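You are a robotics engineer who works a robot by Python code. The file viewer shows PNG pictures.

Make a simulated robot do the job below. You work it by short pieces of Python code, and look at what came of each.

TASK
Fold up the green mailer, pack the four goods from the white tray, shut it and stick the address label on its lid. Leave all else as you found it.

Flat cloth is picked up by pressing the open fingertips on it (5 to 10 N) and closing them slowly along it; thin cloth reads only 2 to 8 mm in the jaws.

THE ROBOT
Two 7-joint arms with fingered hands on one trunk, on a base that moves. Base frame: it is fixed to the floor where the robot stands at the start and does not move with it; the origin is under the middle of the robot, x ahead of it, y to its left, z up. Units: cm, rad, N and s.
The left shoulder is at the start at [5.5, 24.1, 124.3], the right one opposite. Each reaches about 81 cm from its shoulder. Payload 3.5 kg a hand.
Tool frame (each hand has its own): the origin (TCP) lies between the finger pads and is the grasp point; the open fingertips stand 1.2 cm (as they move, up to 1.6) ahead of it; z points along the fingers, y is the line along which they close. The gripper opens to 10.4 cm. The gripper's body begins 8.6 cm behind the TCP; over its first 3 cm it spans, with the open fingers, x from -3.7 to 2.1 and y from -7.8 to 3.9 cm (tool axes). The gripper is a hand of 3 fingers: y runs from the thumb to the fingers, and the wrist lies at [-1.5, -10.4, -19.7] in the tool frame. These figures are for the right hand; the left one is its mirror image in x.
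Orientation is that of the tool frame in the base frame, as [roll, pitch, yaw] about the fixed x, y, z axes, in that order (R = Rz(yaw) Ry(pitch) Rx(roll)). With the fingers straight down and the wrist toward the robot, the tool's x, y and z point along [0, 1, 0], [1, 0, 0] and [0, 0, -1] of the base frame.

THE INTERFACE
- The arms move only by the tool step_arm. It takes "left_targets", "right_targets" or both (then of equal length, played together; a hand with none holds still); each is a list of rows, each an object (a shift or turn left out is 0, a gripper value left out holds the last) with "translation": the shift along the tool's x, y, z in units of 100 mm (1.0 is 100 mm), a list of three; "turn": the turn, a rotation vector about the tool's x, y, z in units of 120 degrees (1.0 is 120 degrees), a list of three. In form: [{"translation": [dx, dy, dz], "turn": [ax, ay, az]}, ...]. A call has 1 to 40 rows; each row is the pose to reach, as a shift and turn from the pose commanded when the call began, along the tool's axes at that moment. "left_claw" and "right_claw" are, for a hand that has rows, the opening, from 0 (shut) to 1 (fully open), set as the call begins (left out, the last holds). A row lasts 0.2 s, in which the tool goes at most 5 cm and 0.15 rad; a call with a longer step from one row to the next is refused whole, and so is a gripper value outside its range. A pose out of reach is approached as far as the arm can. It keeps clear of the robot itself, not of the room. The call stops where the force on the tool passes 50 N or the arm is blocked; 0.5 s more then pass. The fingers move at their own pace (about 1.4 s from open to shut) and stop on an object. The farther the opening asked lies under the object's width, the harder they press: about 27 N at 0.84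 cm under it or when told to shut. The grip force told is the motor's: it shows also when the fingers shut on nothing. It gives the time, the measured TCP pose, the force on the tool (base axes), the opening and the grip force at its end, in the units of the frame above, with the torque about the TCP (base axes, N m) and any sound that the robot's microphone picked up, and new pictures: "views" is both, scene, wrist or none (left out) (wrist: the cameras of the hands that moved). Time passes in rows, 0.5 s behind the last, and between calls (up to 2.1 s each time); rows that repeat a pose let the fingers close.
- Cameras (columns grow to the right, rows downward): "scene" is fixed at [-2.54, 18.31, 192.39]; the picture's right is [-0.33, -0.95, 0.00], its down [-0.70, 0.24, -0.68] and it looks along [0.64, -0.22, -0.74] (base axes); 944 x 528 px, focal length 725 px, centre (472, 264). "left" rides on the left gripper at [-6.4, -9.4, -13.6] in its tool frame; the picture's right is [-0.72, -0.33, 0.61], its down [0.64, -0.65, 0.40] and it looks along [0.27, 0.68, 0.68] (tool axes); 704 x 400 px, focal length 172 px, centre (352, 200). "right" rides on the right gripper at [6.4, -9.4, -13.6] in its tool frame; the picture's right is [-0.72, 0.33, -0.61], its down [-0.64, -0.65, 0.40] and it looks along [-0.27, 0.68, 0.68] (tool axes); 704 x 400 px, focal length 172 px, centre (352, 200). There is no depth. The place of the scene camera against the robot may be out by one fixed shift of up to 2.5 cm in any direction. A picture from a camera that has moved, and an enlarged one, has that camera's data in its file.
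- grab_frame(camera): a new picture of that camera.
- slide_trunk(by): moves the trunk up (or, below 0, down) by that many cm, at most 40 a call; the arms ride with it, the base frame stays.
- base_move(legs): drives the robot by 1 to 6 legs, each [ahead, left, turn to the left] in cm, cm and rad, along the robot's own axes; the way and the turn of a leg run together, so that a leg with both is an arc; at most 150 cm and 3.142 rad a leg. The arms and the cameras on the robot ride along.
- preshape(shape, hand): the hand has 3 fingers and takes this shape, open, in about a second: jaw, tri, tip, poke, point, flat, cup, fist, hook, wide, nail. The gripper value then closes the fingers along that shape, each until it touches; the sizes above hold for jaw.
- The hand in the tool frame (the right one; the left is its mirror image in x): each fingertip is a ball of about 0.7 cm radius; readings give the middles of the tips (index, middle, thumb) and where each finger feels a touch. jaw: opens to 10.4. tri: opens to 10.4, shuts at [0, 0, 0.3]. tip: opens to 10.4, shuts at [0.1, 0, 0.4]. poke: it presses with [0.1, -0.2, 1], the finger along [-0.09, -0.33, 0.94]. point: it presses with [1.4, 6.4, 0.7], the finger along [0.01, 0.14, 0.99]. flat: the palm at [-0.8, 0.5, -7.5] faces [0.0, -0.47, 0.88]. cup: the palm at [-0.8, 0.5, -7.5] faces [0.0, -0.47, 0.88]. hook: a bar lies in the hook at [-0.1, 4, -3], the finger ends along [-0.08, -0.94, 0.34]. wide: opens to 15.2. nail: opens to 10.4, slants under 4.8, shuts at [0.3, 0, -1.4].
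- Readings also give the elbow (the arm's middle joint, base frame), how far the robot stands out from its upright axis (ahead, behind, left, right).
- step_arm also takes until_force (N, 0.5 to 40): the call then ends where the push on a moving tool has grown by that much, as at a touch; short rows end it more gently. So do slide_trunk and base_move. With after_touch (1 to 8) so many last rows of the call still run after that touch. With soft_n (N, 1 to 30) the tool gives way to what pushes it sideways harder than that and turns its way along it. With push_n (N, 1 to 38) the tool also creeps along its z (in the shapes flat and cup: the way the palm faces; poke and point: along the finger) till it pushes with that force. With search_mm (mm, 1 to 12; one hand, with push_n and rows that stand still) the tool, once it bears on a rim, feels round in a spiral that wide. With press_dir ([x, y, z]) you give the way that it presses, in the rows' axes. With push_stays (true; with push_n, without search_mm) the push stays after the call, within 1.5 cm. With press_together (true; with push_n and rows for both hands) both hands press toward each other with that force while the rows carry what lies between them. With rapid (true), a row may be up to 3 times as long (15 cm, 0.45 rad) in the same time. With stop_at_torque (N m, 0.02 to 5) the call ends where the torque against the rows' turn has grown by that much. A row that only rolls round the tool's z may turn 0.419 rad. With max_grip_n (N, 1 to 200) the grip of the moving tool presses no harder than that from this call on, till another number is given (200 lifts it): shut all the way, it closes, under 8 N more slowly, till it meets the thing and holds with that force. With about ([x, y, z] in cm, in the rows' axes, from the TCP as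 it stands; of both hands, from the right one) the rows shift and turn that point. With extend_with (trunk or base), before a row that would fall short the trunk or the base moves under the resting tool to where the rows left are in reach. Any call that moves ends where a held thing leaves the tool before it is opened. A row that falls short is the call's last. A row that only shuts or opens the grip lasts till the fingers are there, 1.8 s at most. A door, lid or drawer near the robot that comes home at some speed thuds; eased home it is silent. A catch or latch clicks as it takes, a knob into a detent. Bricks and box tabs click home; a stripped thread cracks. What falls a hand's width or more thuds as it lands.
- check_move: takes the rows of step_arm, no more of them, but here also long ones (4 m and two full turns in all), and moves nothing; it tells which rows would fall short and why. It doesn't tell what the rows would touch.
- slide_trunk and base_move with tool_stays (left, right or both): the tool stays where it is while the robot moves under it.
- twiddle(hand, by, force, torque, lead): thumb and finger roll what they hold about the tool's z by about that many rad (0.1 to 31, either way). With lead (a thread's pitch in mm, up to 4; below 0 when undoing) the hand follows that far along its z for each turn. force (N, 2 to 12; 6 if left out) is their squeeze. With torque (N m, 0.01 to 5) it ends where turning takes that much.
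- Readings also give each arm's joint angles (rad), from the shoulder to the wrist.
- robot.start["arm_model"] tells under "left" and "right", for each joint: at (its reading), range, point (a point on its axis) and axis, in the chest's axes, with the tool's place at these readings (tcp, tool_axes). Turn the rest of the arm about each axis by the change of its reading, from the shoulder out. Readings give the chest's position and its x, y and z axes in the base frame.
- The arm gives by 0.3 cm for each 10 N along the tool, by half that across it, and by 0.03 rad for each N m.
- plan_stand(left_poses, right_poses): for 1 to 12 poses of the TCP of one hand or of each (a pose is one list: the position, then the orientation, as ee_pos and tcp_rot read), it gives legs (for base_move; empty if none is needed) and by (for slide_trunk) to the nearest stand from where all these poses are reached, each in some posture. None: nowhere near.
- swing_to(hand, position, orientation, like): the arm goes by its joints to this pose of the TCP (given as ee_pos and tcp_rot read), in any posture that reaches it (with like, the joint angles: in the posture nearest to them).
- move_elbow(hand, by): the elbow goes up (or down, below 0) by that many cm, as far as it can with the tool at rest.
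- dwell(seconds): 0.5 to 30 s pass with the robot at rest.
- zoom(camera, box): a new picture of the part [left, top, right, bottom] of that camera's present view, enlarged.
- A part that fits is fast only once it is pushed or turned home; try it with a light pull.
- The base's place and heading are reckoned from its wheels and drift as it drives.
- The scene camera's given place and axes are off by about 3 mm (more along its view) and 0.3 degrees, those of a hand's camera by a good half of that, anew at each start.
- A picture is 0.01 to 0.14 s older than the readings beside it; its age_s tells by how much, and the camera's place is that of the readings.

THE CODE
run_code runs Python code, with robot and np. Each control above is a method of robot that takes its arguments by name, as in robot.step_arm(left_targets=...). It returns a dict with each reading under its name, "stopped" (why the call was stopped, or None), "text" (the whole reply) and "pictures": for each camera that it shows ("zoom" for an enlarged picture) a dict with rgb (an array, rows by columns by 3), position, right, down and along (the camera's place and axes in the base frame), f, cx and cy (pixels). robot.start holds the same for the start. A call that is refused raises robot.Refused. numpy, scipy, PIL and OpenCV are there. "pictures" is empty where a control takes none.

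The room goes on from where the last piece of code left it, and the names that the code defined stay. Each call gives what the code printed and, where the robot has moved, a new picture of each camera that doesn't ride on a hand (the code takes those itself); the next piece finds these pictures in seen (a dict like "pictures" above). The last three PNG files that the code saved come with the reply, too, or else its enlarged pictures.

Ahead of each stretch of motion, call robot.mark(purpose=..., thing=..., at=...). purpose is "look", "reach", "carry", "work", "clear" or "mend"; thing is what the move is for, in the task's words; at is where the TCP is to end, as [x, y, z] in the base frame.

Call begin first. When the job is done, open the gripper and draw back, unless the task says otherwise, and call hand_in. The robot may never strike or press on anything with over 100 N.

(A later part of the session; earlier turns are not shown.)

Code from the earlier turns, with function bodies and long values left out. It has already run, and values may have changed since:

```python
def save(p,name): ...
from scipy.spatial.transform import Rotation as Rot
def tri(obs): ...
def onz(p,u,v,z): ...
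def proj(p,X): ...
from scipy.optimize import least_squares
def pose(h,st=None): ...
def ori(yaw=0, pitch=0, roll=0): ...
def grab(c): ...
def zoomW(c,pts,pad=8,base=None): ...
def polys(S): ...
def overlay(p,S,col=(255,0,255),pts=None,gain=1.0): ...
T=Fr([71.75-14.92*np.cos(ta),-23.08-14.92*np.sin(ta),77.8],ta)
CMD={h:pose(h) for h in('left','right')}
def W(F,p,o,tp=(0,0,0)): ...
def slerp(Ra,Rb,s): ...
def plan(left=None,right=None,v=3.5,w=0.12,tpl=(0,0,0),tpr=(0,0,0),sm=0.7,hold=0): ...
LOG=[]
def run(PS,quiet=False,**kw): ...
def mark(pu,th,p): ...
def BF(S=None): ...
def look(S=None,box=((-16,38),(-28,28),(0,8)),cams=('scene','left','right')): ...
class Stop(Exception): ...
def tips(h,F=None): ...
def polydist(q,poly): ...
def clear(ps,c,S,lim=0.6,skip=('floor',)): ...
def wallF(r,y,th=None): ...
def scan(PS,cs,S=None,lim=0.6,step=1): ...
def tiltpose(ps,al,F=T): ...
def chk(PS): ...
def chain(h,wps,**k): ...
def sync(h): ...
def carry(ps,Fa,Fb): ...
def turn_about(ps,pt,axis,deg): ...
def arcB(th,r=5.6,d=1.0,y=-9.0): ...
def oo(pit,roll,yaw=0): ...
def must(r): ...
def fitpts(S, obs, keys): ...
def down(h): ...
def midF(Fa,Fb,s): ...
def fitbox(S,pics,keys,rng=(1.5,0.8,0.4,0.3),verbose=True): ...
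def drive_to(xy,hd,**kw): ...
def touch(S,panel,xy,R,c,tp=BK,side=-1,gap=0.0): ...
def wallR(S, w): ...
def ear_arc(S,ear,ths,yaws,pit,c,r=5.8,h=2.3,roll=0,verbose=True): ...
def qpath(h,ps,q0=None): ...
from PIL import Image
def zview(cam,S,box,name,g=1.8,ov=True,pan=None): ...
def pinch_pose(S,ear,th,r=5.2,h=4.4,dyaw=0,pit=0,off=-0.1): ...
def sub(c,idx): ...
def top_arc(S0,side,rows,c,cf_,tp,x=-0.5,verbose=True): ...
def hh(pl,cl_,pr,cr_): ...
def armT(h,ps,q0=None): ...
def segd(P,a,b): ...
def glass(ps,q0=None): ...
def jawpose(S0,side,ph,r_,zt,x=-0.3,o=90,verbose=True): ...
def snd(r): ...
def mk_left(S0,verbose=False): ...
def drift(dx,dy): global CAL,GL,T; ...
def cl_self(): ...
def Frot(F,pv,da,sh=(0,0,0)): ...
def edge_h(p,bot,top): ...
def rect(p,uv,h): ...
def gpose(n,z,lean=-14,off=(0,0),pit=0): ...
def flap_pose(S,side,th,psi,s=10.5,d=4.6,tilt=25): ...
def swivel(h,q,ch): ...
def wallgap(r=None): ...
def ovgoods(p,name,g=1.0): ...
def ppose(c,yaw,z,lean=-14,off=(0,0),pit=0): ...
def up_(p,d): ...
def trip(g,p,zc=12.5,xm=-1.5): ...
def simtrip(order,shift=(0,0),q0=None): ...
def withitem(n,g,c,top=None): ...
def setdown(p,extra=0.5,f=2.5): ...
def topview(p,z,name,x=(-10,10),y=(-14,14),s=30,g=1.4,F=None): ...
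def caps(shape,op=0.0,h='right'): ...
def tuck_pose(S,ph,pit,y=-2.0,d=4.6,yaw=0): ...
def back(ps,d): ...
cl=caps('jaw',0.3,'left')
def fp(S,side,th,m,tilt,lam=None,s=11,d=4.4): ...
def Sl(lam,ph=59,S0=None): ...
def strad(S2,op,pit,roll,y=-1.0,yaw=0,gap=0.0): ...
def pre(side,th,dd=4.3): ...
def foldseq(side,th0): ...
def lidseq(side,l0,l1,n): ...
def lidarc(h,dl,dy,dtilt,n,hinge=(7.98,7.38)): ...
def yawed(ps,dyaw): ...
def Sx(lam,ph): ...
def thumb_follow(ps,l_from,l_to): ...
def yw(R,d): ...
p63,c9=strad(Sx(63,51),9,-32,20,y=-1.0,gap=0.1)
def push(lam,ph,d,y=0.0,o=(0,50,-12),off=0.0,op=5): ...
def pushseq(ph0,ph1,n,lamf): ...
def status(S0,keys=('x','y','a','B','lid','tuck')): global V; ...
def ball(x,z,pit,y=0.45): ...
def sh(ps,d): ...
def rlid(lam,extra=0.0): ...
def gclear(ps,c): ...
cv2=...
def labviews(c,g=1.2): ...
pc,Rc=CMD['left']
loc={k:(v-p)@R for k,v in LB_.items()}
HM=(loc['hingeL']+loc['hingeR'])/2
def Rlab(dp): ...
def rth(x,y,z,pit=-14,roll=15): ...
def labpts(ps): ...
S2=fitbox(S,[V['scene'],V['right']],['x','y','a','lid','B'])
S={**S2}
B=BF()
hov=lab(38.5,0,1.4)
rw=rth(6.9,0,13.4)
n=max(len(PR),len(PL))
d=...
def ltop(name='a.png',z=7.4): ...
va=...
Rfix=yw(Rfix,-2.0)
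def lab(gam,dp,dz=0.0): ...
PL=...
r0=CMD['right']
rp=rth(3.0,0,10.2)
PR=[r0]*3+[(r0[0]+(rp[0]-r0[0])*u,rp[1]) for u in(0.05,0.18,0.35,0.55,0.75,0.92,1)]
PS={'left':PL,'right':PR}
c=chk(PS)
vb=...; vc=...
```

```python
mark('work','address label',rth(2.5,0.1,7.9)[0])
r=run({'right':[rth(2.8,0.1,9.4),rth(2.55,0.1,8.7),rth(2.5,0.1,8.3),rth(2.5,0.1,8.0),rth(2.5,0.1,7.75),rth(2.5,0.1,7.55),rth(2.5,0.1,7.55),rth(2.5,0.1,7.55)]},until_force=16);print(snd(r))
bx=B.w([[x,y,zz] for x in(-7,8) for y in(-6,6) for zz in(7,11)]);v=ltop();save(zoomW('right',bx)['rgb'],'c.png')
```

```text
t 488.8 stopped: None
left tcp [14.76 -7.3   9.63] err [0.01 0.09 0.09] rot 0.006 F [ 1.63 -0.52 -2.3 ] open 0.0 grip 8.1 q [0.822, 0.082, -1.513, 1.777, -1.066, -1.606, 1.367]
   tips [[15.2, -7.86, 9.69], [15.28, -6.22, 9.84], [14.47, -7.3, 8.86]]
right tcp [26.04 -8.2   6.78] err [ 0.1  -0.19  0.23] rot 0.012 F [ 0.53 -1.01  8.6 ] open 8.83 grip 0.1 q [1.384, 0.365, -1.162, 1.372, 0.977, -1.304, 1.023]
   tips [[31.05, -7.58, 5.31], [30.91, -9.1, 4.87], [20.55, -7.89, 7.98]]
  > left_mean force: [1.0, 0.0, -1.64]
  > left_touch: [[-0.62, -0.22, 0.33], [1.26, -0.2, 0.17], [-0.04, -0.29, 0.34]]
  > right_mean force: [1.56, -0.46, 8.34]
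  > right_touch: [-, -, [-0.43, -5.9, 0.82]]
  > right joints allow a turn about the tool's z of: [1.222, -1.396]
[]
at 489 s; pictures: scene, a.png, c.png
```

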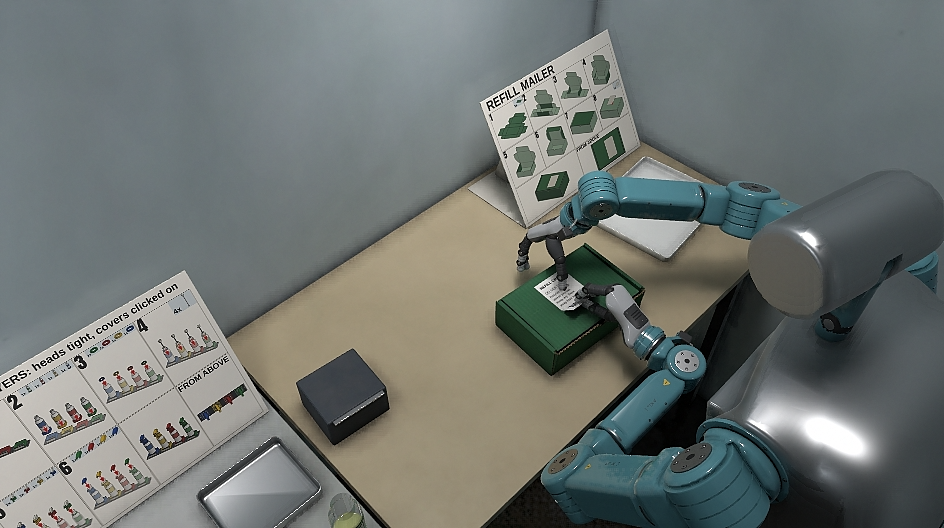

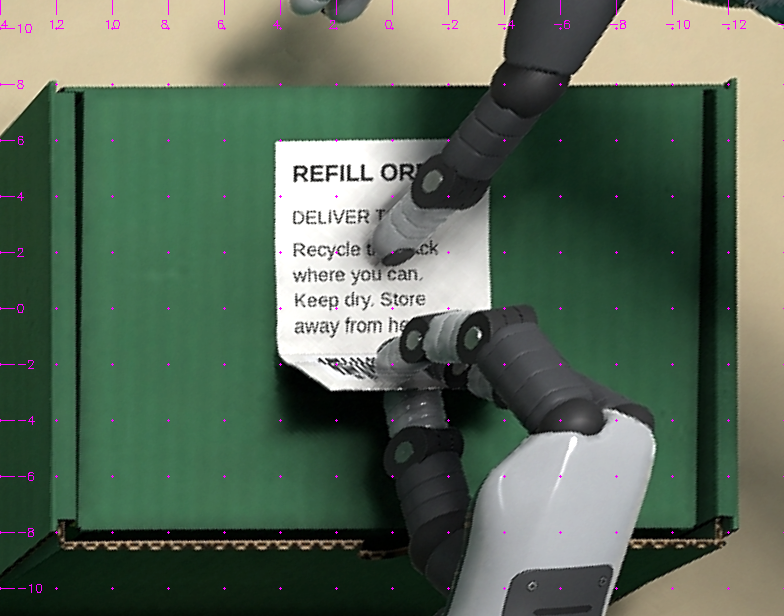

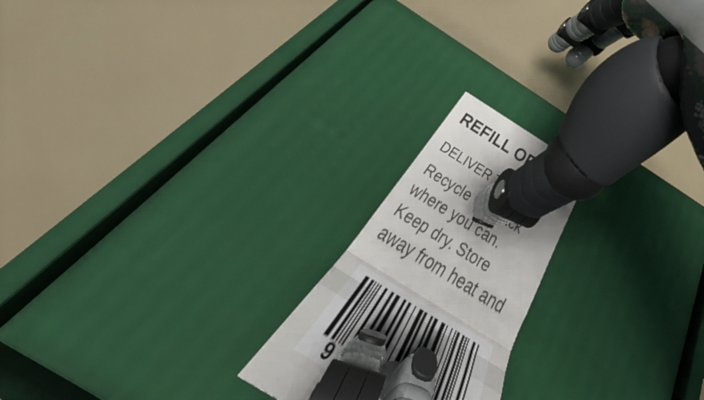

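```python
v0=ltop('d.png');im0=np.array(Image.open('d.png'))
a0=CMD['left']
mark('work','address label',sh(a0,[-0.5,0,0])[0])
PS={'right':[rth(2.4,0.1,8.3),rth(2.4,0.1,9.0),rth(2.4,0.1,9.6)]+[rth(2.4,0.1,9.6)]*4,'left':[a0]*3+[sh(a0,[-0.25,0,-0.05])]+[sh(a0,[-0.55,0,-0.1])]*3}
r=run(PS)
v=ltop();im1=np.array(Image.open('a.png'));save(np.hstack([im0[:,150:620],im1[:,150:620]]),'b.png')
```

```text
t 490.7 stopped: None
left tcp [14.08 -7.19  9.65] err [-0.12  0.15  0.21] rot 0.006 F [ 0.64 -0.29 -0.1 ] open 0.0 grip 8.2 q [0.812, 0.084, -1.52, 1.789, -1.079, -1.618, 1.36]
   tips [[14.53, -7.75, 9.71], [14.54, -6.05, 9.81], [13.79, -7.19, 8.88]]
right tcp [25.8 -8.   8.4] err [-0.04  0.   -0.2 ] rot 0.004 F [-0.06 -0.85 -0.2 ] open 9.18 grip 0.0 q [1.401, 0.374, -1.15, 1.41, 0.976, -1.339, 1.044]
   tips [[30.83, -7.4, 6.98], [30.68, -8.93, 6.55], [20.62, -7.9, 9.29]]
  > left_mean force: [0.9, -0.49, 0.04]
  > left_touch: [[-0.63, -0.21, 0.44], [1.14, -0.22, 0.36], [0.0, -0.13, 0.29]]
  > right_mean force: [-0.52, 0.09, -0.06]
  > left joints allow a turn about the tool's z of: [4.189, -0.698]
  > right joints allow a turn about the tool's z of: [1.222, -1.396]
at 491 s; pictures: scene, d.png, a.png, b.png
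```

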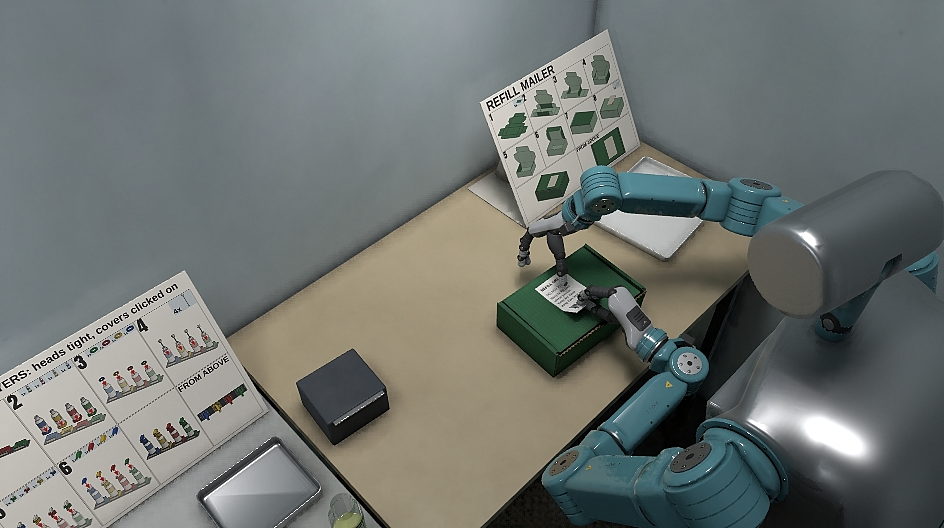

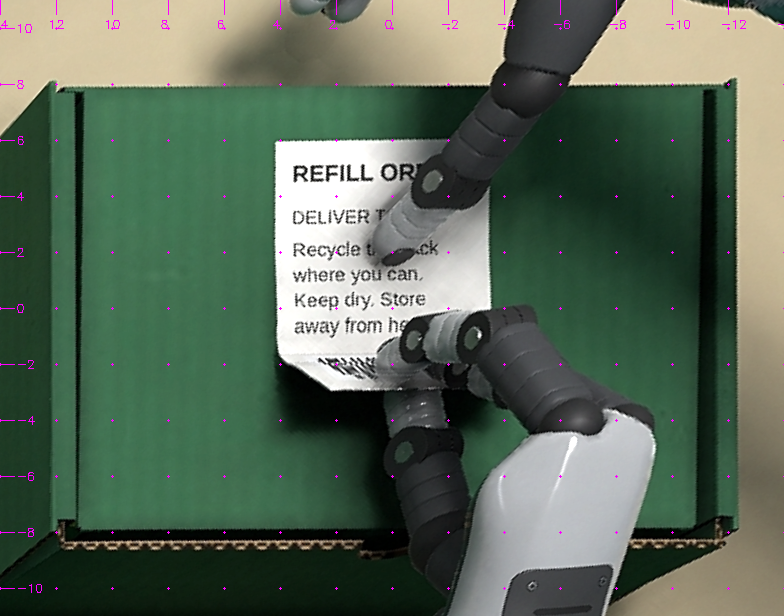

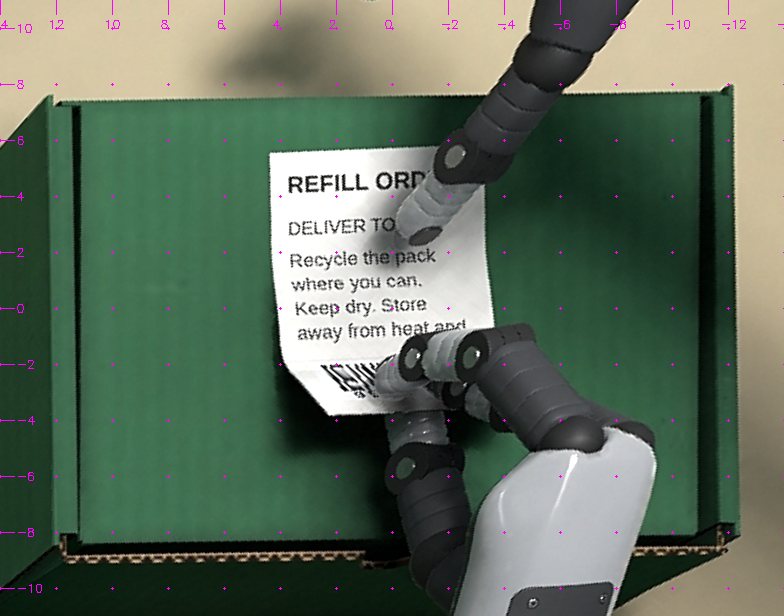

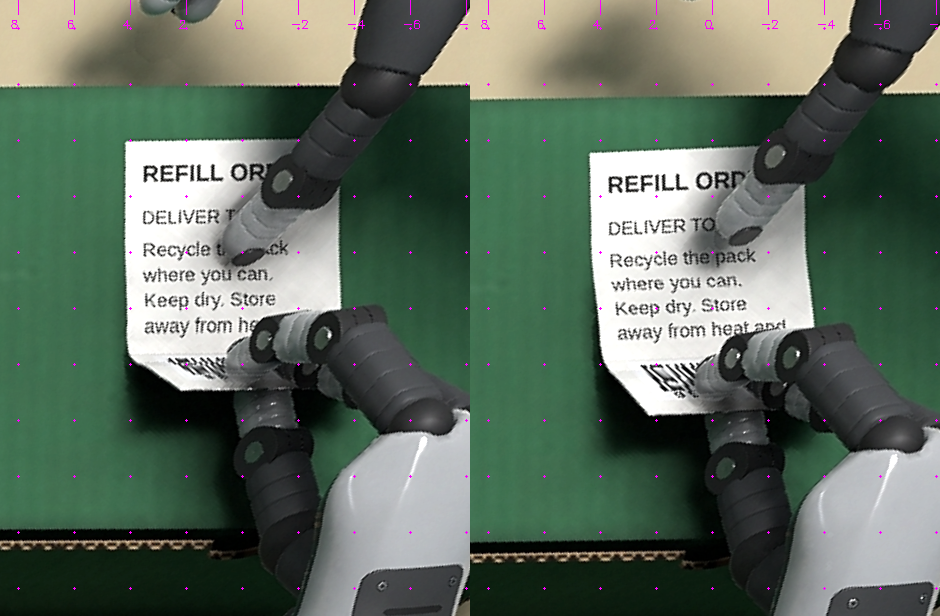

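```python
bx=B.w([[x,y,zz] for x in(-6,6.5) for y in(-4,4.5) for zz in(7,9)]);vc=zoomW('right',bx);save(vc['rgb'],'c.png');va=zoomW('scene',bx);save(va['rgb'],'a.png')
V=look(S,box=((-10,10),(-14,14),(0,9)));S2=fitbox(S,[V['scene'],V['right']],['x','y','a'])
```

```text
{'x': 77.38, 'y': -29.31, 'a': 20.45} n [287, 156] med 0.093
at 491 s; pictures: c.png, a.png
```

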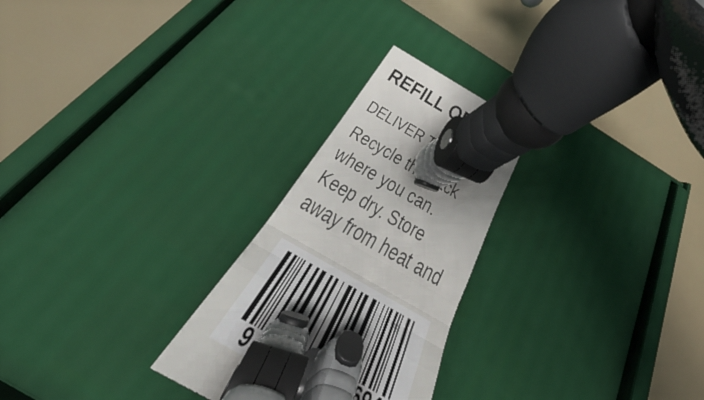

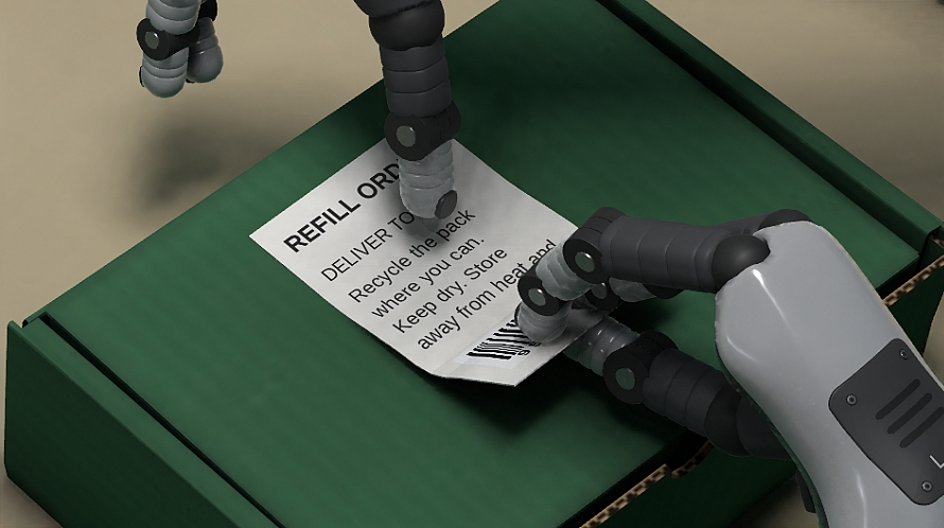

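```python
S={**S2};BS=dict(S);B=BF()
a0=CMD['left'];yt=a0[1][:,1]
la=(a0[0]+yt*0.65+B.R@[-0.6,0,-0.1],a0[1]);lb=(a0[0]+yt*0.75+B.R@[-3.0,0,0.2],a0[1]);lc=(a0[0]+B.R@[-5.5,3.0,2.5],slerp(a0[1],B.R@ori(0,50,-5),0.5));ld=W(B,[-6.5,16,15],(0,42,-8))
PL=[la]+[(la[0]+(lb[0]-la[0])*u,la[1]) for u in(0.35,0.7)]+[lb]
CM=CMD['left'];CMD['left']=lb;PL+=plan(left=[lc,ld],v=2.6,w=0.08)['left'];CMD['left']=CM
c18=caps('jaw',1.8,'left');scan({'left':PL},{'left':c18},S,0.5)
PR=[CMD['right']]*2+[rth(2.0,0.2,9.7),rth(1.2,0.2,9.6),rth(0.7,0.2,9.1),rth(0.6,0.2,8.5),rth(0.6,0.2,8.0),rth(0.6,0.2,7.65)]
PR+=[rth(0.6,0.2,7.35)]*(len(PL)-len(PR))
print(len(PL),[hh(a,c18,b,c9) for a,b in zip(PL,PR)],clear(PR[-1],c9,S,1.5))
PS={'left':PL,'right':PR};c=chk(PS);print(c)
if 'every row' in c:
    mark('work','address label',PR[-1][0])
    r=run(PS,left_claw=1.8/10.4);print(snd(r))
    v=ltop();save(zoomW('right',B.w([[x,y,zz] for x in(-7,7) for y in(-5,5) for zz in(7,9)]))['rgb'],'c.png')
```

```text
left 0 {'lid': (0.4, 11)}
13 [4.2, 5.0, 5.0, 5.0, 5.0, 6.8, 8.4, 8.0, 8.1, 8.9, 10.2, 11.8, 12.3] {'lid': (-0.8, 12)}
left hand would fall short: row 6, 7, 8, 9, 10, 11, 12, 13 (row 6: the arm would meet the robot's body; short by 0.6 cm and 0.017 rad; the last pose i
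at 491 s; pictures: scene
```

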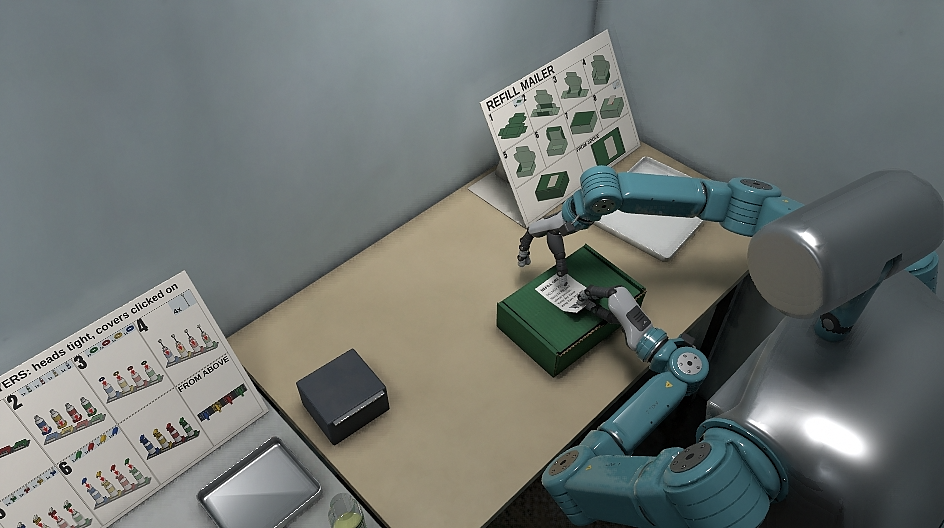

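```python
lc=(a0[0]+B.R@[-3.3,3.5,3.2],slerp(a0[1],B.R@ori(0,45,-5),0.7));ld=W(B,[-1.5,20,15],(0,32,-8))
PL=[la]+[(la[0]+(lb[0]-la[0])*u,la[1]) for u in(0.35,0.7)]+[lb]
CM=CMD['left'];CMD['left']=lb;PL+=plan(left=[lc,ld],v=2.8,w=0.08)['left'];CMD['left']=CM
scan({'left':PL},{'left':c18},S,0.5)
PR=PR[:8]+[rth(0.6,0.2,7.35)]*(len(PL)-8)
print(len(PL),[hh(a,c18,b,c9) for a,b in zip(PL,PR)])
PS={'left':PL,'right':PR};c=chk(PS);print(c)
if 'every row' in c:
    mark('work','address label',PR[-1][0])
    r=run(PS,left_claw=1.8/10.4);print(snd(r))
    v=ltop();save(zoomW('right',B.w([[x,y,zz] for x in(-7,7) for y in(-5,5) for zz in(7,9)]))['rgb'],'c.png')
```

```text
left 0 {'lid': (0.4, 11)}
15 [4.2, 5.0, 5.0, 5.0, 4.6, 5.1, 6.1, 6.0, 5.7, 6.6, 8.1, 10.1, 12.0, 14.2, 14.8]
every row is in reach
t 494.8 stopped: None
left tcp [17.79 12.44 15.  ] err [ 0.1   0.07 -0.  ] rot 0.007 F [-1.13  0.41  0.  ] open 2.13 grip 0.1 q [0.869, 0.791, -0.916, 2.403, 0.003, -1.384, 1.234]
   tips [[19.3, 11.8, 15.63], [19.44, 13.47, 15.36], [16.26, 12.32, 13.64]]
right tcp [23.36 -7.24  6.82] err [-0.24  0.38  0.47] rot 0.020 F [-5.03  2.95 12.5 ] open 9.04 grip 0.0 q [1.354, 0.396, -1.157, 1.501, 0.955, -1.349, 1.101]
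   tips [[28.35, -6.59, 5.31], [28.21, -8.12, 4.87], [17.96, -7.11, 7.88]]
  > left_touch: [-, -, [-0.14, -1.45, 0.13]]
  > right_touch: [-, -, [-0.46, -5.99, 0.77]]
  > left joints allow a turn about the tool's z of: [5.411, -1.222]
  > right joints allow a turn about the tool's z of: [1.396, -1.571]
[]
at 495 s; pictures: scene, a.png, c.png
```

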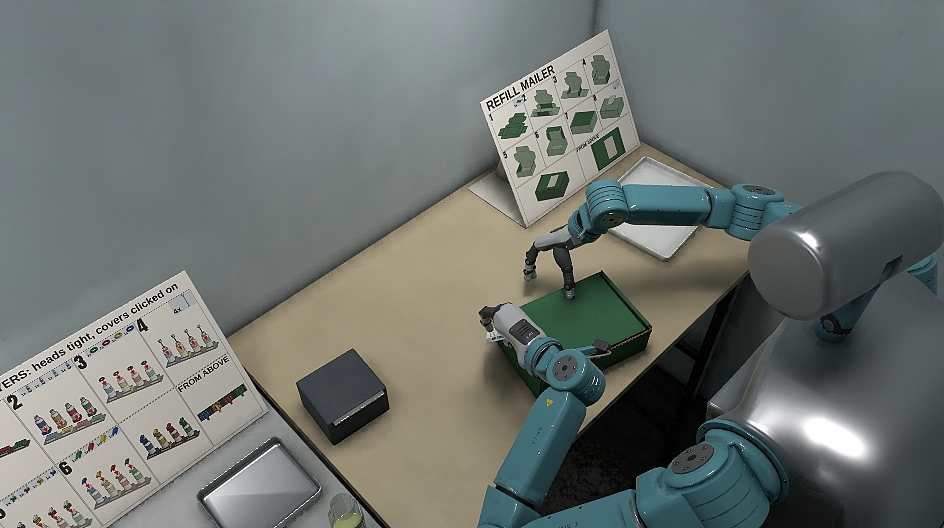

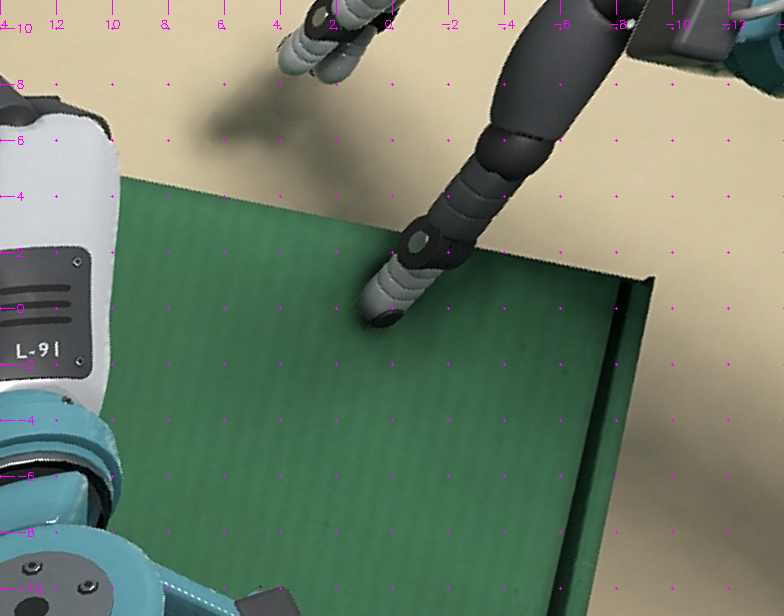

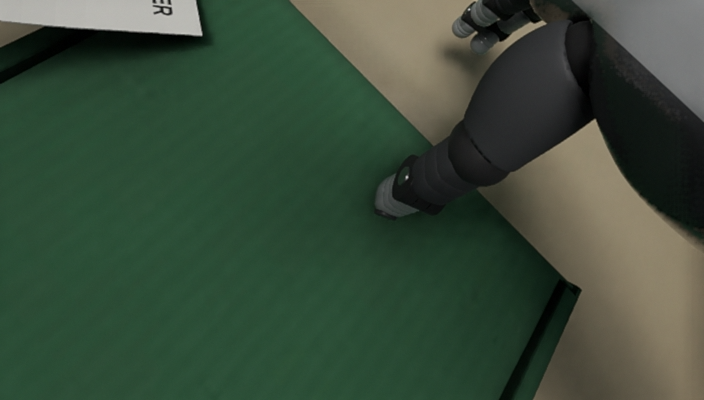

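```python
p,R=pose('left');bx=np.array([p+d for d in([9,9,4],[-9,-9,-9],[9,-9,0],[-9,9,0])])
va,vb,vc=[zoomW(c_,bx) for c_ in('scene','left','right')]
save(np.clip(va['rgb']*1.3,0,255).astype('uint8'),'a.png');save(np.vstack([np.clip(grab('left')['rgb']*1.4,0,255),np.clip(vb['rgb']*1.4,0,255)]).astype('uint8'),'b.png');save(np.vstack([grab('right')['rgb'],vc['rgb']]),'c.png')
print(LOG[-1]['text'])
```

```text
t: 494.8
left_ee_pos: [69.05, -10.99, 93.07]
left_tcp_rot: [2.576, 0.139, 1.925]
left_wrist_force: [-1.2, -0.1, 0.0]
left_ft_torque: [-0.03, 0.02, 0.01]
left_opening: 2.13
left_grasp_force: 0.1
left_shape: jaw
left_fingertips: [[-0.61, 1.61, 0.37], [1.09, 1.6, 0.41], [-0.04, -2.02, 0.35]]
left_touch: [-, -, [-0.14, -1.45, 0.13]]
left_joint angles: [0.869, 0.791, -0.916, 2.403, 0.003, -1.384, 1.234]
left_elbow: [31.43, 4.0, 94.91]
right_ee_pos: [82.27, -26.6, 84.89]
right_tcp_rot: [-2.878, -0.269, 1.921]
right_wrist_force: [-5.8, 0.6, 12.5]
right_ft_torque: [-0.3, 0.65, -0.17]
right_opening: 9.04
right_grasp_force: 0.0
right_shape: jaw
right_fingertips: [[0.59, 5.21, 0.39], [-1.0, 5.19, 0.41], [0.01, -5.49, 0.35]]
right_touch: [-, -, [-0.46, -5.99, 0.77]]
right_joint angles: [1.354, 0.396, -1.157, 1.501, 0.955, -1.349, 1.101]
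right_elbow: [72.9, -62.06, 101.16]
left joints allow a turn about the tool's z of: [5.411, -1.222]
right joints allow a turn about the tool's z of: [1.396, -1.571]
trunk travel left (down, up): [-21.7, 53.7]
robot x, y, heading: [26.26, -46.11, 0.417]
stands out: [67.0, 24.0, 51.3, 40.6]
chest position: [33.05, -43.02, 112.22]
chest axes: [[0.8965, 0.394, -0.2026], [-0.4024, 0.9155, -0.0003], [0.1853, 0.0818, 0.9793]]
at 495 s; pictures: a.png, b.png, c.png
```

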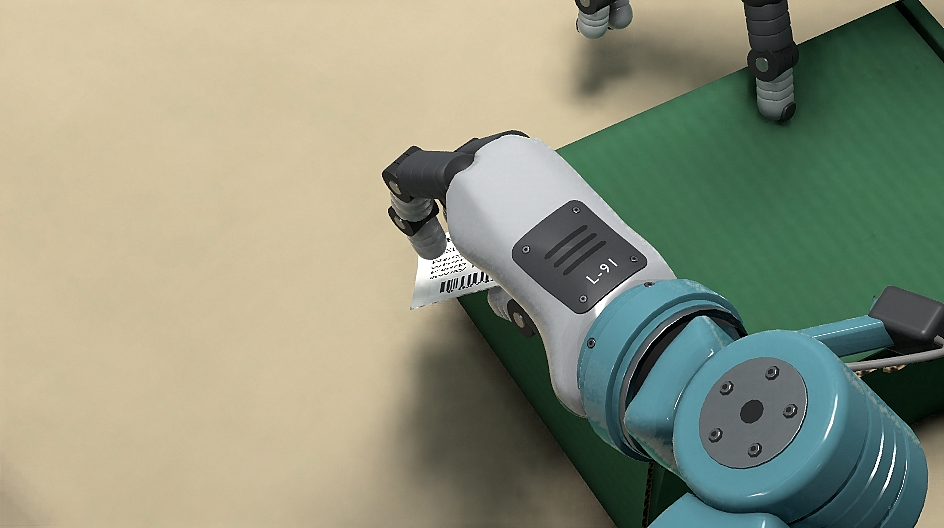

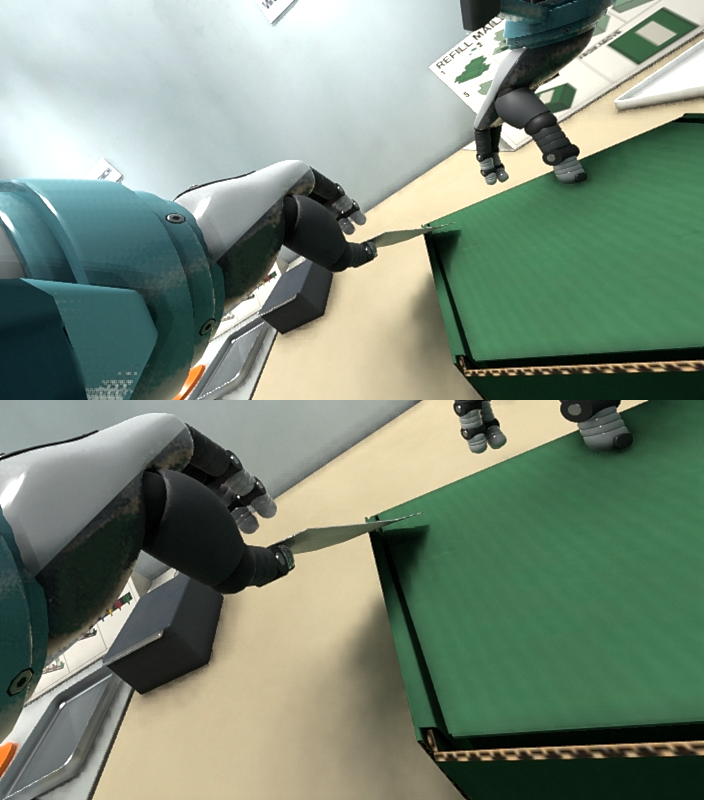

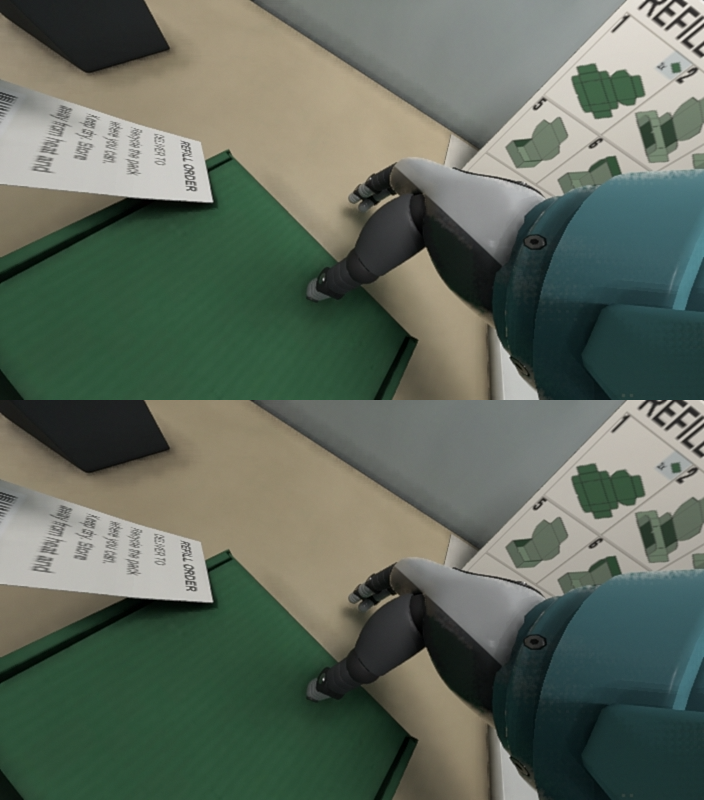

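```python
o=B.w([-4.6,3.4,0]);S0={**S,'x':o[0],'y':o[1],'a':S['a']-11}
V=look(S0,box=((-10,10),(-14,14),(0,9)));S2=fitbox(S0,[V['scene'],V['right'],V['left']],['x','y','a'],rng=(2.5,1.5,0.8,0.4,0.3));S2=fitbox(S2,[V['scene'],V['right']],['x','y','a'])
print(T.l(polys(S2)['floor']).round(1).tolist())
vc=robot.zoom(camera='right',box=[0,60,264,210])['pictures']['zoom'];vb=robot.zoom(camera='left',box=[330,190,470,270])['pictures']['zoom']
save(overlay(V['scene'],S2,gain=1.3),'a.png');save(np.clip(vb['rgb']*1.5,0,255).astype('uint8'),'b.png');save(np.clip(vc['rgb']*1.2,0,255).astype('uint8'),'c.png')
```

```text
{'x': 71.65, 'y': -26.84, 'a': 8.64} n [222, 122, 134] med 0.072
{'x': 71.64, 'y': -26.84, 'a': 8.73} n [222, 121] med 0.044
[[2.6, -12.6, 0.1], [18.0, -16.9, 0.1], [24.5, 6.4, 0.1], [9.2, 10.7, 0.1]]
at 495 s; pictures: a.png, b.png, c.png
```

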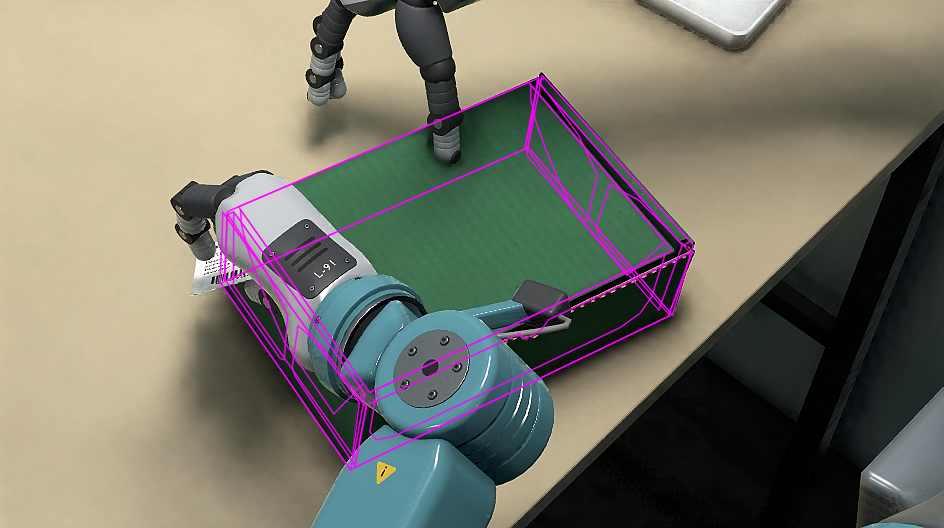

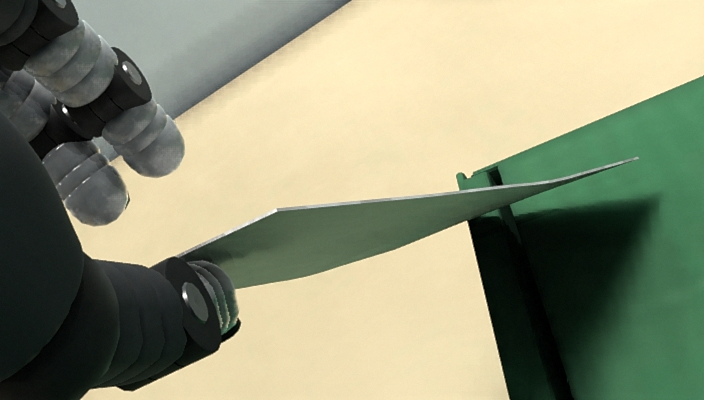

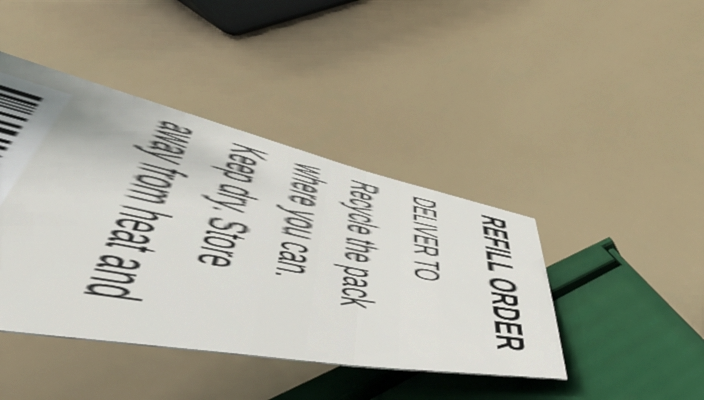

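```python
S={**S2};BS=dict(S);B=BF()
def labelpts(v):
    R=Rot.from_rotvec(v[3:6]).as_matrix();o=v[:3];out=[];cur=o.copy();ang=0
    rows=[cur.copy()]
    for a in(0,v[6],v[7]):
        ang+=a;cur=cur+R@np.array([np.cos(ang),0,np.sin(ang)])*3.8;rows.append(cur.copy())
    return np.array([[c+R[:,1]*3.76,c-R[:,1]*3.76] for c in rows])
obs=[(vc,3,0,(535,218)),(vc,3,1,(567,380)),(vb,3,1,(638,158)),(vb,0,1,(278,210)),(va,0,0,(411,309))]
edg=[(vc,0,(0,52)),(vc,0,(340,168)),(vc,1,(0,331)),(vc,1,(340,365)),(vb,0,(300,276)),(vb,0,(400,247)),(vb,1,(490,187)),(vb,1,(550,180))]
def segdist(pic,P,u):
    U=np.array([proj(pic,q)[:2] for q in P]);best=1e9
    for a,b in zip(U[:-1],U[1:]):
        t=np.clip((u-a)@(b-a)/((b-a)@(b-a)),0,1);best=min(best,np.linalg.norm(a+t*(b-a)-u))
    return best
def resid(v):
    P=labelpts(v);o=[]
    for pic,i,j,u in obs: o+=list((proj(pic,P[i,j])[:2]-u)/pic['f']*np.linalg.norm(P[i,j]-pic['position']))
    for pic,j,u in edg: o.append(segdist(pic,P[:,j],np.array(u,float))/pic['f']*np.linalg.norm(P[2,j]-pic['position']))
    return np.array(o+[v[6]*0.2,v[7]*0.2])
p,R=pose('left');R0=B.R@Rot.from_euler('zy',[-20,30],degrees=True).as_matrix()
o=least_squares(resid,np.r_[p+R@[0,-1.3,-1],Rot.from_matrix(R0).as_rotvec(),0,0]);P=labelpts(o.x)
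print(o.fun.round(2));print(B.l(P.reshape(-1,3)).round(2));print('tool',((P.reshape(-1,3)-p)@R).round(2));print(np.degrees(o.x[6:]))
Rl=Rot.from_rotvec(o.x[3:6]).as_matrix();print('label axes in tool',(R.T@Rl).T.round(2));print('in B',(B.R.T@Rl).T.round(2))
print('thumb contact in label',((p+R@np.array([-0.14,-1.45,0.13])-o.x[:3])@Rl).round(2))
print(B.l(p),tips('right').round(2))
```

```text
[ 0.01  0.09  0.06 -0.01  0.06 -0.09 -0.14  0.12  0.08 -0.12  0.04  0.12  0.01  0.06  0.08  0.2   0.04  0.02 -0.01  0.02]
[[-0.75 19.26 14.01]
 [-3.36 12.45 15.85]
 [ 1.81 17.66 11.71]
 [-0.8  10.85 13.56]
 [ 4.19 16.07  9.21]
 [ 1.58  9.26 11.05]
 [ 6.87 14.46  7.05]
 [ 4.26  7.65  8.9 ]]
tool [[ 3.36 -0.24  0.47]
 [-2.98 -3.03 -2.45]
 [ 1.62  0.23  3.81]
 [-4.73 -2.55  0.89]
 [-0.05  0.45  7.22]
 [-6.39 -2.34  4.3 ]
 [-1.85  1.1  10.51]
 [-8.19 -1.69  7.58]]
[-4.22  7.05]
label axes in tool [[-0.46  0.13  0.88]
 [ 0.84  0.37  0.39]
 [-0.28  0.92 -0.28]]
in B [[ 0.68 -0.42 -0.6 ]
 [ 0.35  0.91 -0.25]
 [ 0.65 -0.04  0.76]]
thumb contact in label [ 1.16  0.22 -0.05]
[-0.15 16.06 15.  ] [[15.18  0.6   5.31]
 [15.45 -0.9   4.87]
 [ 5.32 -2.71  7.88]]
at 495 s; pictures: none, as the robot has not moved
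```

```python
c0=CMD['left']
u1=(c0[0]+[0,0,1.2],slerp(c0[1],T.R@ori(4,68,0),0.25));u2=W(T,[17.5,13.5,18.5],(4,68,0))
PL=[c0]*2+plan(left=[u1,u2],v=1.0,w=0.08)['left'];PS={'left':PL};c=chk(PS);print(c,len(PL))
if 'every row' in c:
    mark('mend','address label',u2[0])
    r=run(PS,left_claw=0,max_grip_n=8,until_force=6)
    p,R=pose('left');bx=np.array([p+T.R@[4,-2,-2.5]+d for d in([7,7,4],[-7,-7,-4],[7,-7,0],[-7,7,0])])
    va,vb,vc=[zoomW(c_,bx) for c_ in('scene','left','right')]
    save(va['rgb'],'a.png');save(np.clip(vb['rgb']*1.4,0,255).astype('uint8'),'b.png');save(vc['rgb'],'c.png')
```

```text
every row is in reach 12
t 498.7 stopped: None
left tcp [17.37 13.55 18.61] err [-0.13  0.05  0.11] rot 0.003 F [-0.09  0.04 -0.1 ] open 0.0 grip 7.9 q [0.689, 0.719, -1.143, 2.304, -1.052, -1.358, 1.424]
   tips [[17.65, 12.96, 18.3], [17.68, 14.77, 18.58], [17.14, 13.56, 17.44]]
right tcp [23.43 -7.42  6.81] err [-0.17  0.2   0.46] rot 0.020 F [-4.08  1.42 13.1 ] open 9.16 grip 0.1 q [1.354, 0.396, -1.157, 1.496, 0.958, -1.349, 1.096]
   tips [[28.42, -6.76, 5.3], [28.29, -8.28, 4.86], [18.22, -7.39, 7.89]]
  > left_touch: [[-0.63, -0.74, 0.2], [1.04, -0.44, 0.28], [-0.07, -0.56, 0.34]]
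  > right_touch: [-, -, [-0.49, -5.8, 0.93]]
  > left joints allow a turn about the tool's z of: [5.236, -2.094]
at 499 s; pictures: scene, a.png, b.png, c.png
```

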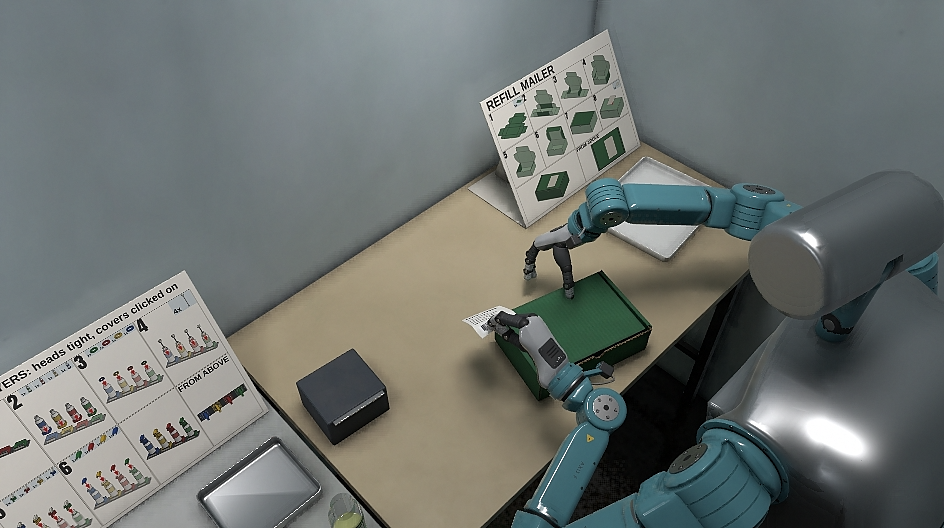

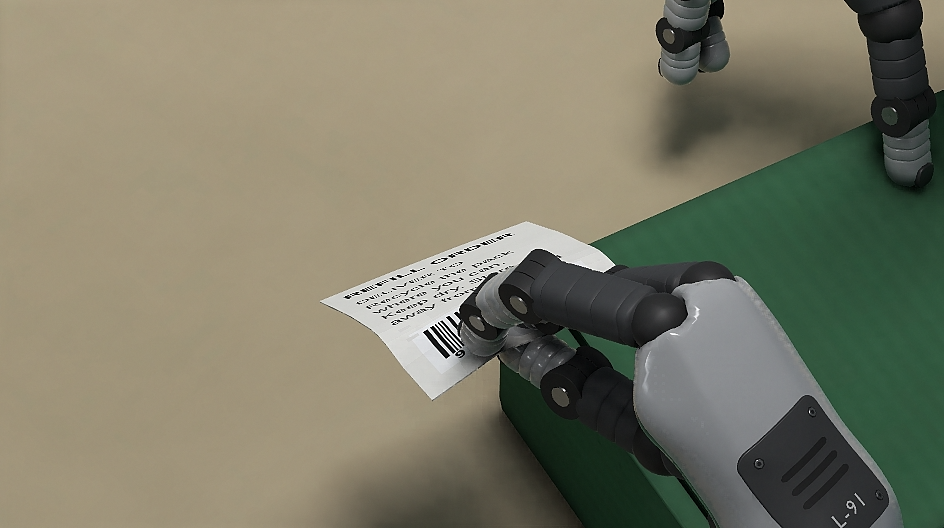

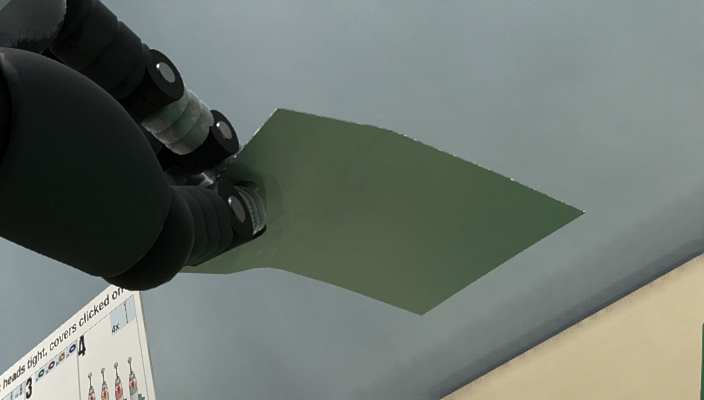

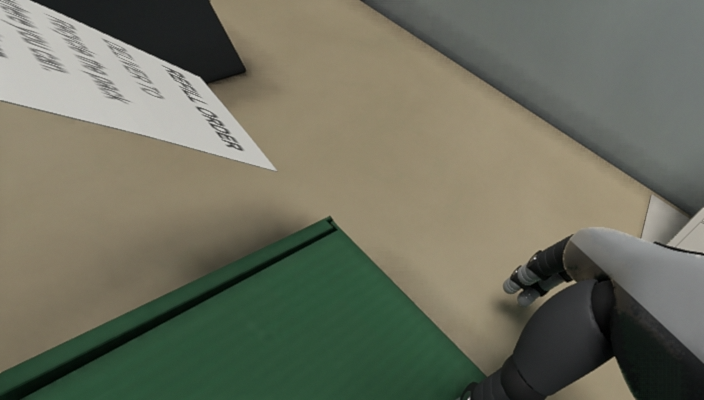

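```python
pts={'farL':[(va,320,302),(vb,422,316),(vc,200,77)],'farR':[(va,525,222),(vb,585,212),(vc,277,171)],'hingeL':[(va,376,333),(vb,268,267)]}
p,R=pose('left');LB_={}
for k,v in pts.items():
    o=tri(v);LB_[k]=o[0];print(k,B.l(o[0]).round(2),np.round(o[1],2),'tool',((o[0]-p)@R).round(2))
obs=[(va,3,0,(320,302)),(va,3,1,(525,222)),(va,0,0,(432,401)),(vb,3,0,(422,316)),(vb,3,1,(585,212)),(vb,0,1,(279,108)),(vc,3,1,(277,171)),(vc,3,0,(200,77))]
edg=[(va,0,(376,333)),(va,0,(400,365)),(vb,1,(380,128)),(vb,1,(480,164)),(vb,0,(268,267)),(vb,0,(340,288)),(vb,0,(225,274)),(vc,1,(0,101)),(va,1,(590,244))]
R0=B.R@Rot.from_euler('zy',[0,20],degrees=True).as_matrix()
o=least_squares(resid,np.r_[p+R@[0,0,-1],Rot.from_matrix(R0).as_rotvec(),-0.3,0]);P=labelpts(o.x)
print(o.fun.round(2));print(B.l(P.reshape(-1,3)).round(2));print(np.degrees(o.x[6:]))
Rl=Rot.from_rotvec(o.x[3:6]).as_matrix();print('label axes in tool',(R.T@Rl).T.round(2));print('in B',(B.R.T@Rl).T.round(2))
print('thumb contact in label',((p+R@np.array([-0.07,-0.56,0.34])-o.x[:3])@Rl).round(2),B.l(p))
PLoc=(P-p)@R
```

```text
farL [ 7.59 19.55 11.53] [0.24 0.22 0.17] tool [-0.45 -3.24 10.82]
farR [ 6.93 12.09 11.96] [0.16 0.17 0.11] tool [-7.25 -4.04  7.76]
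hingeL [ 2.5  20.14 15.87] [0.16 0.16] tool [ 1.82 -0.95  4.94]
[ 0.02 -0.21  0.   -0.26 -0.01 -0.17 -0.31  0.14 -0.24  0.02 -0.16  0.35  0.11  0.03 -0.05  0.28  0.13  0.2   0.16  0.02  0.2   0.04  0.21  0.01  0.06 -0.04
 -0.05]
[[-1.81 20.6  17.71]
 [-2.32 13.11 18.17]
 [ 1.74 20.27 16.39]
 [ 1.23 12.79 16.85]
 [ 4.92 19.93 14.34]
 [ 4.41 12.44 14.8 ]
 [ 7.52 19.58 11.59]
 [ 7.01 12.09 12.05]]
[-12.55 -13.7 ]
label axes in tool [[-0.39 -0.    0.92]
 [ 0.91  0.1   0.39]
 [-0.09  1.   -0.04]]
in B [[ 0.93 -0.09 -0.35]
 [ 0.07  1.   -0.06]
 [ 0.35  0.03  0.94]]
thumb contact in label [1.23 0.22 0.5 ] [-0.85 17.02 18.61]
at 499 s; pictures: none, as the robot has not moved
```

```python
r0=CMD['right'];dv=T.R@np.array([6.6,-2.9,0])
PR=[(r0[0]+dv*u,r0[1]) for u in(0.05,0.14,0.27,0.42,0.58,0.73,0.86,0.95,1.0)]
e1=(r0[0]+dv*0.96+[0,0,0.9],r0[1]);e2=(r0[0]+dv*0.96+[0,0,2.3],r0[1])
Sn={**S,'x':S['x']+dv[0]*0.92,'y':S['y']+dv[1]*0.92};Bo=B;B=BF(Sn);rw=rth(7.2,-0.8,13.4);B=Bo
PR+=[(r0[0]+dv*0.98+[0,0,0.4],r0[1]),e1,e2,((e2[0]+rw[0])/2+[0,0,0.4],slerp(r0[1],rw[1],0.5)),rw]
for a,b in zip(PR[:-1],PR[1:]): assert Rot.from_matrix(a[1].T@b[1]).magnitude()<0.14
PS={'right':PR};c=chk(PS);print(c)
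if 'every row' in c:
    mark('mend','green mailer',PR[8][0])
    r=run(PS)
    V=look(Sn,box=((-10,10),(-14,14),(0,9)));S2=fitbox(Sn,[V['scene'],V['right']],['x','y','a'],rng=(2.5,1.5,0.8,0.4,0.3))
    print(T.l([S2['x'],S2['y'],78.07]),S2['a']-24.45);save(overlay(V['scene'],S2,gain=1.3),'a.png')
```

```text
every row is in reach
t 502.0 stopped: None
left tcp [17.52 13.4  18.56] err [ 0.02 -0.1   0.06] rot 0.007 F [-0.66 -0.25  0.  ] open 0.0 grip 7.8 q [0.689, 0.719, -1.143, 2.304, -1.051, -1.358, 1.424]
   tips [[17.8, 12.8, 18.25], [17.84, 14.61, 18.52], [17.27, 13.25, 17.41]]
right tcp [31.46 -9.61 12.5 ] err [ 0.01 -0.01  0.1 ] rot 0.004 F [-0.12 -0.27 -0.5 ] open 9.1 grip 0.0 q [1.527, 0.269, -1.126, 1.134, 0.969, -1.374, 1.084]
   tips [[36.5, -10.0, 11.06], [36.06, -11.46, 10.63], [26.34, -8.5, 13.49]]
  > left_touch: [[-0.58, -0.49, 0.19], [0.98, -0.46, 0.35], [-0.07, -0.58, 0.33]]
  > right joints allow a turn about the tool's z of: [0.698, -1.222]
{'x': 75.27, 'y': -26.25, 'a': 9.2} n [128, 30] med 0.045
[17.13 -4.03  0.  ] -15.252782605491062
at 502 s; pictures: scene, a.png
```

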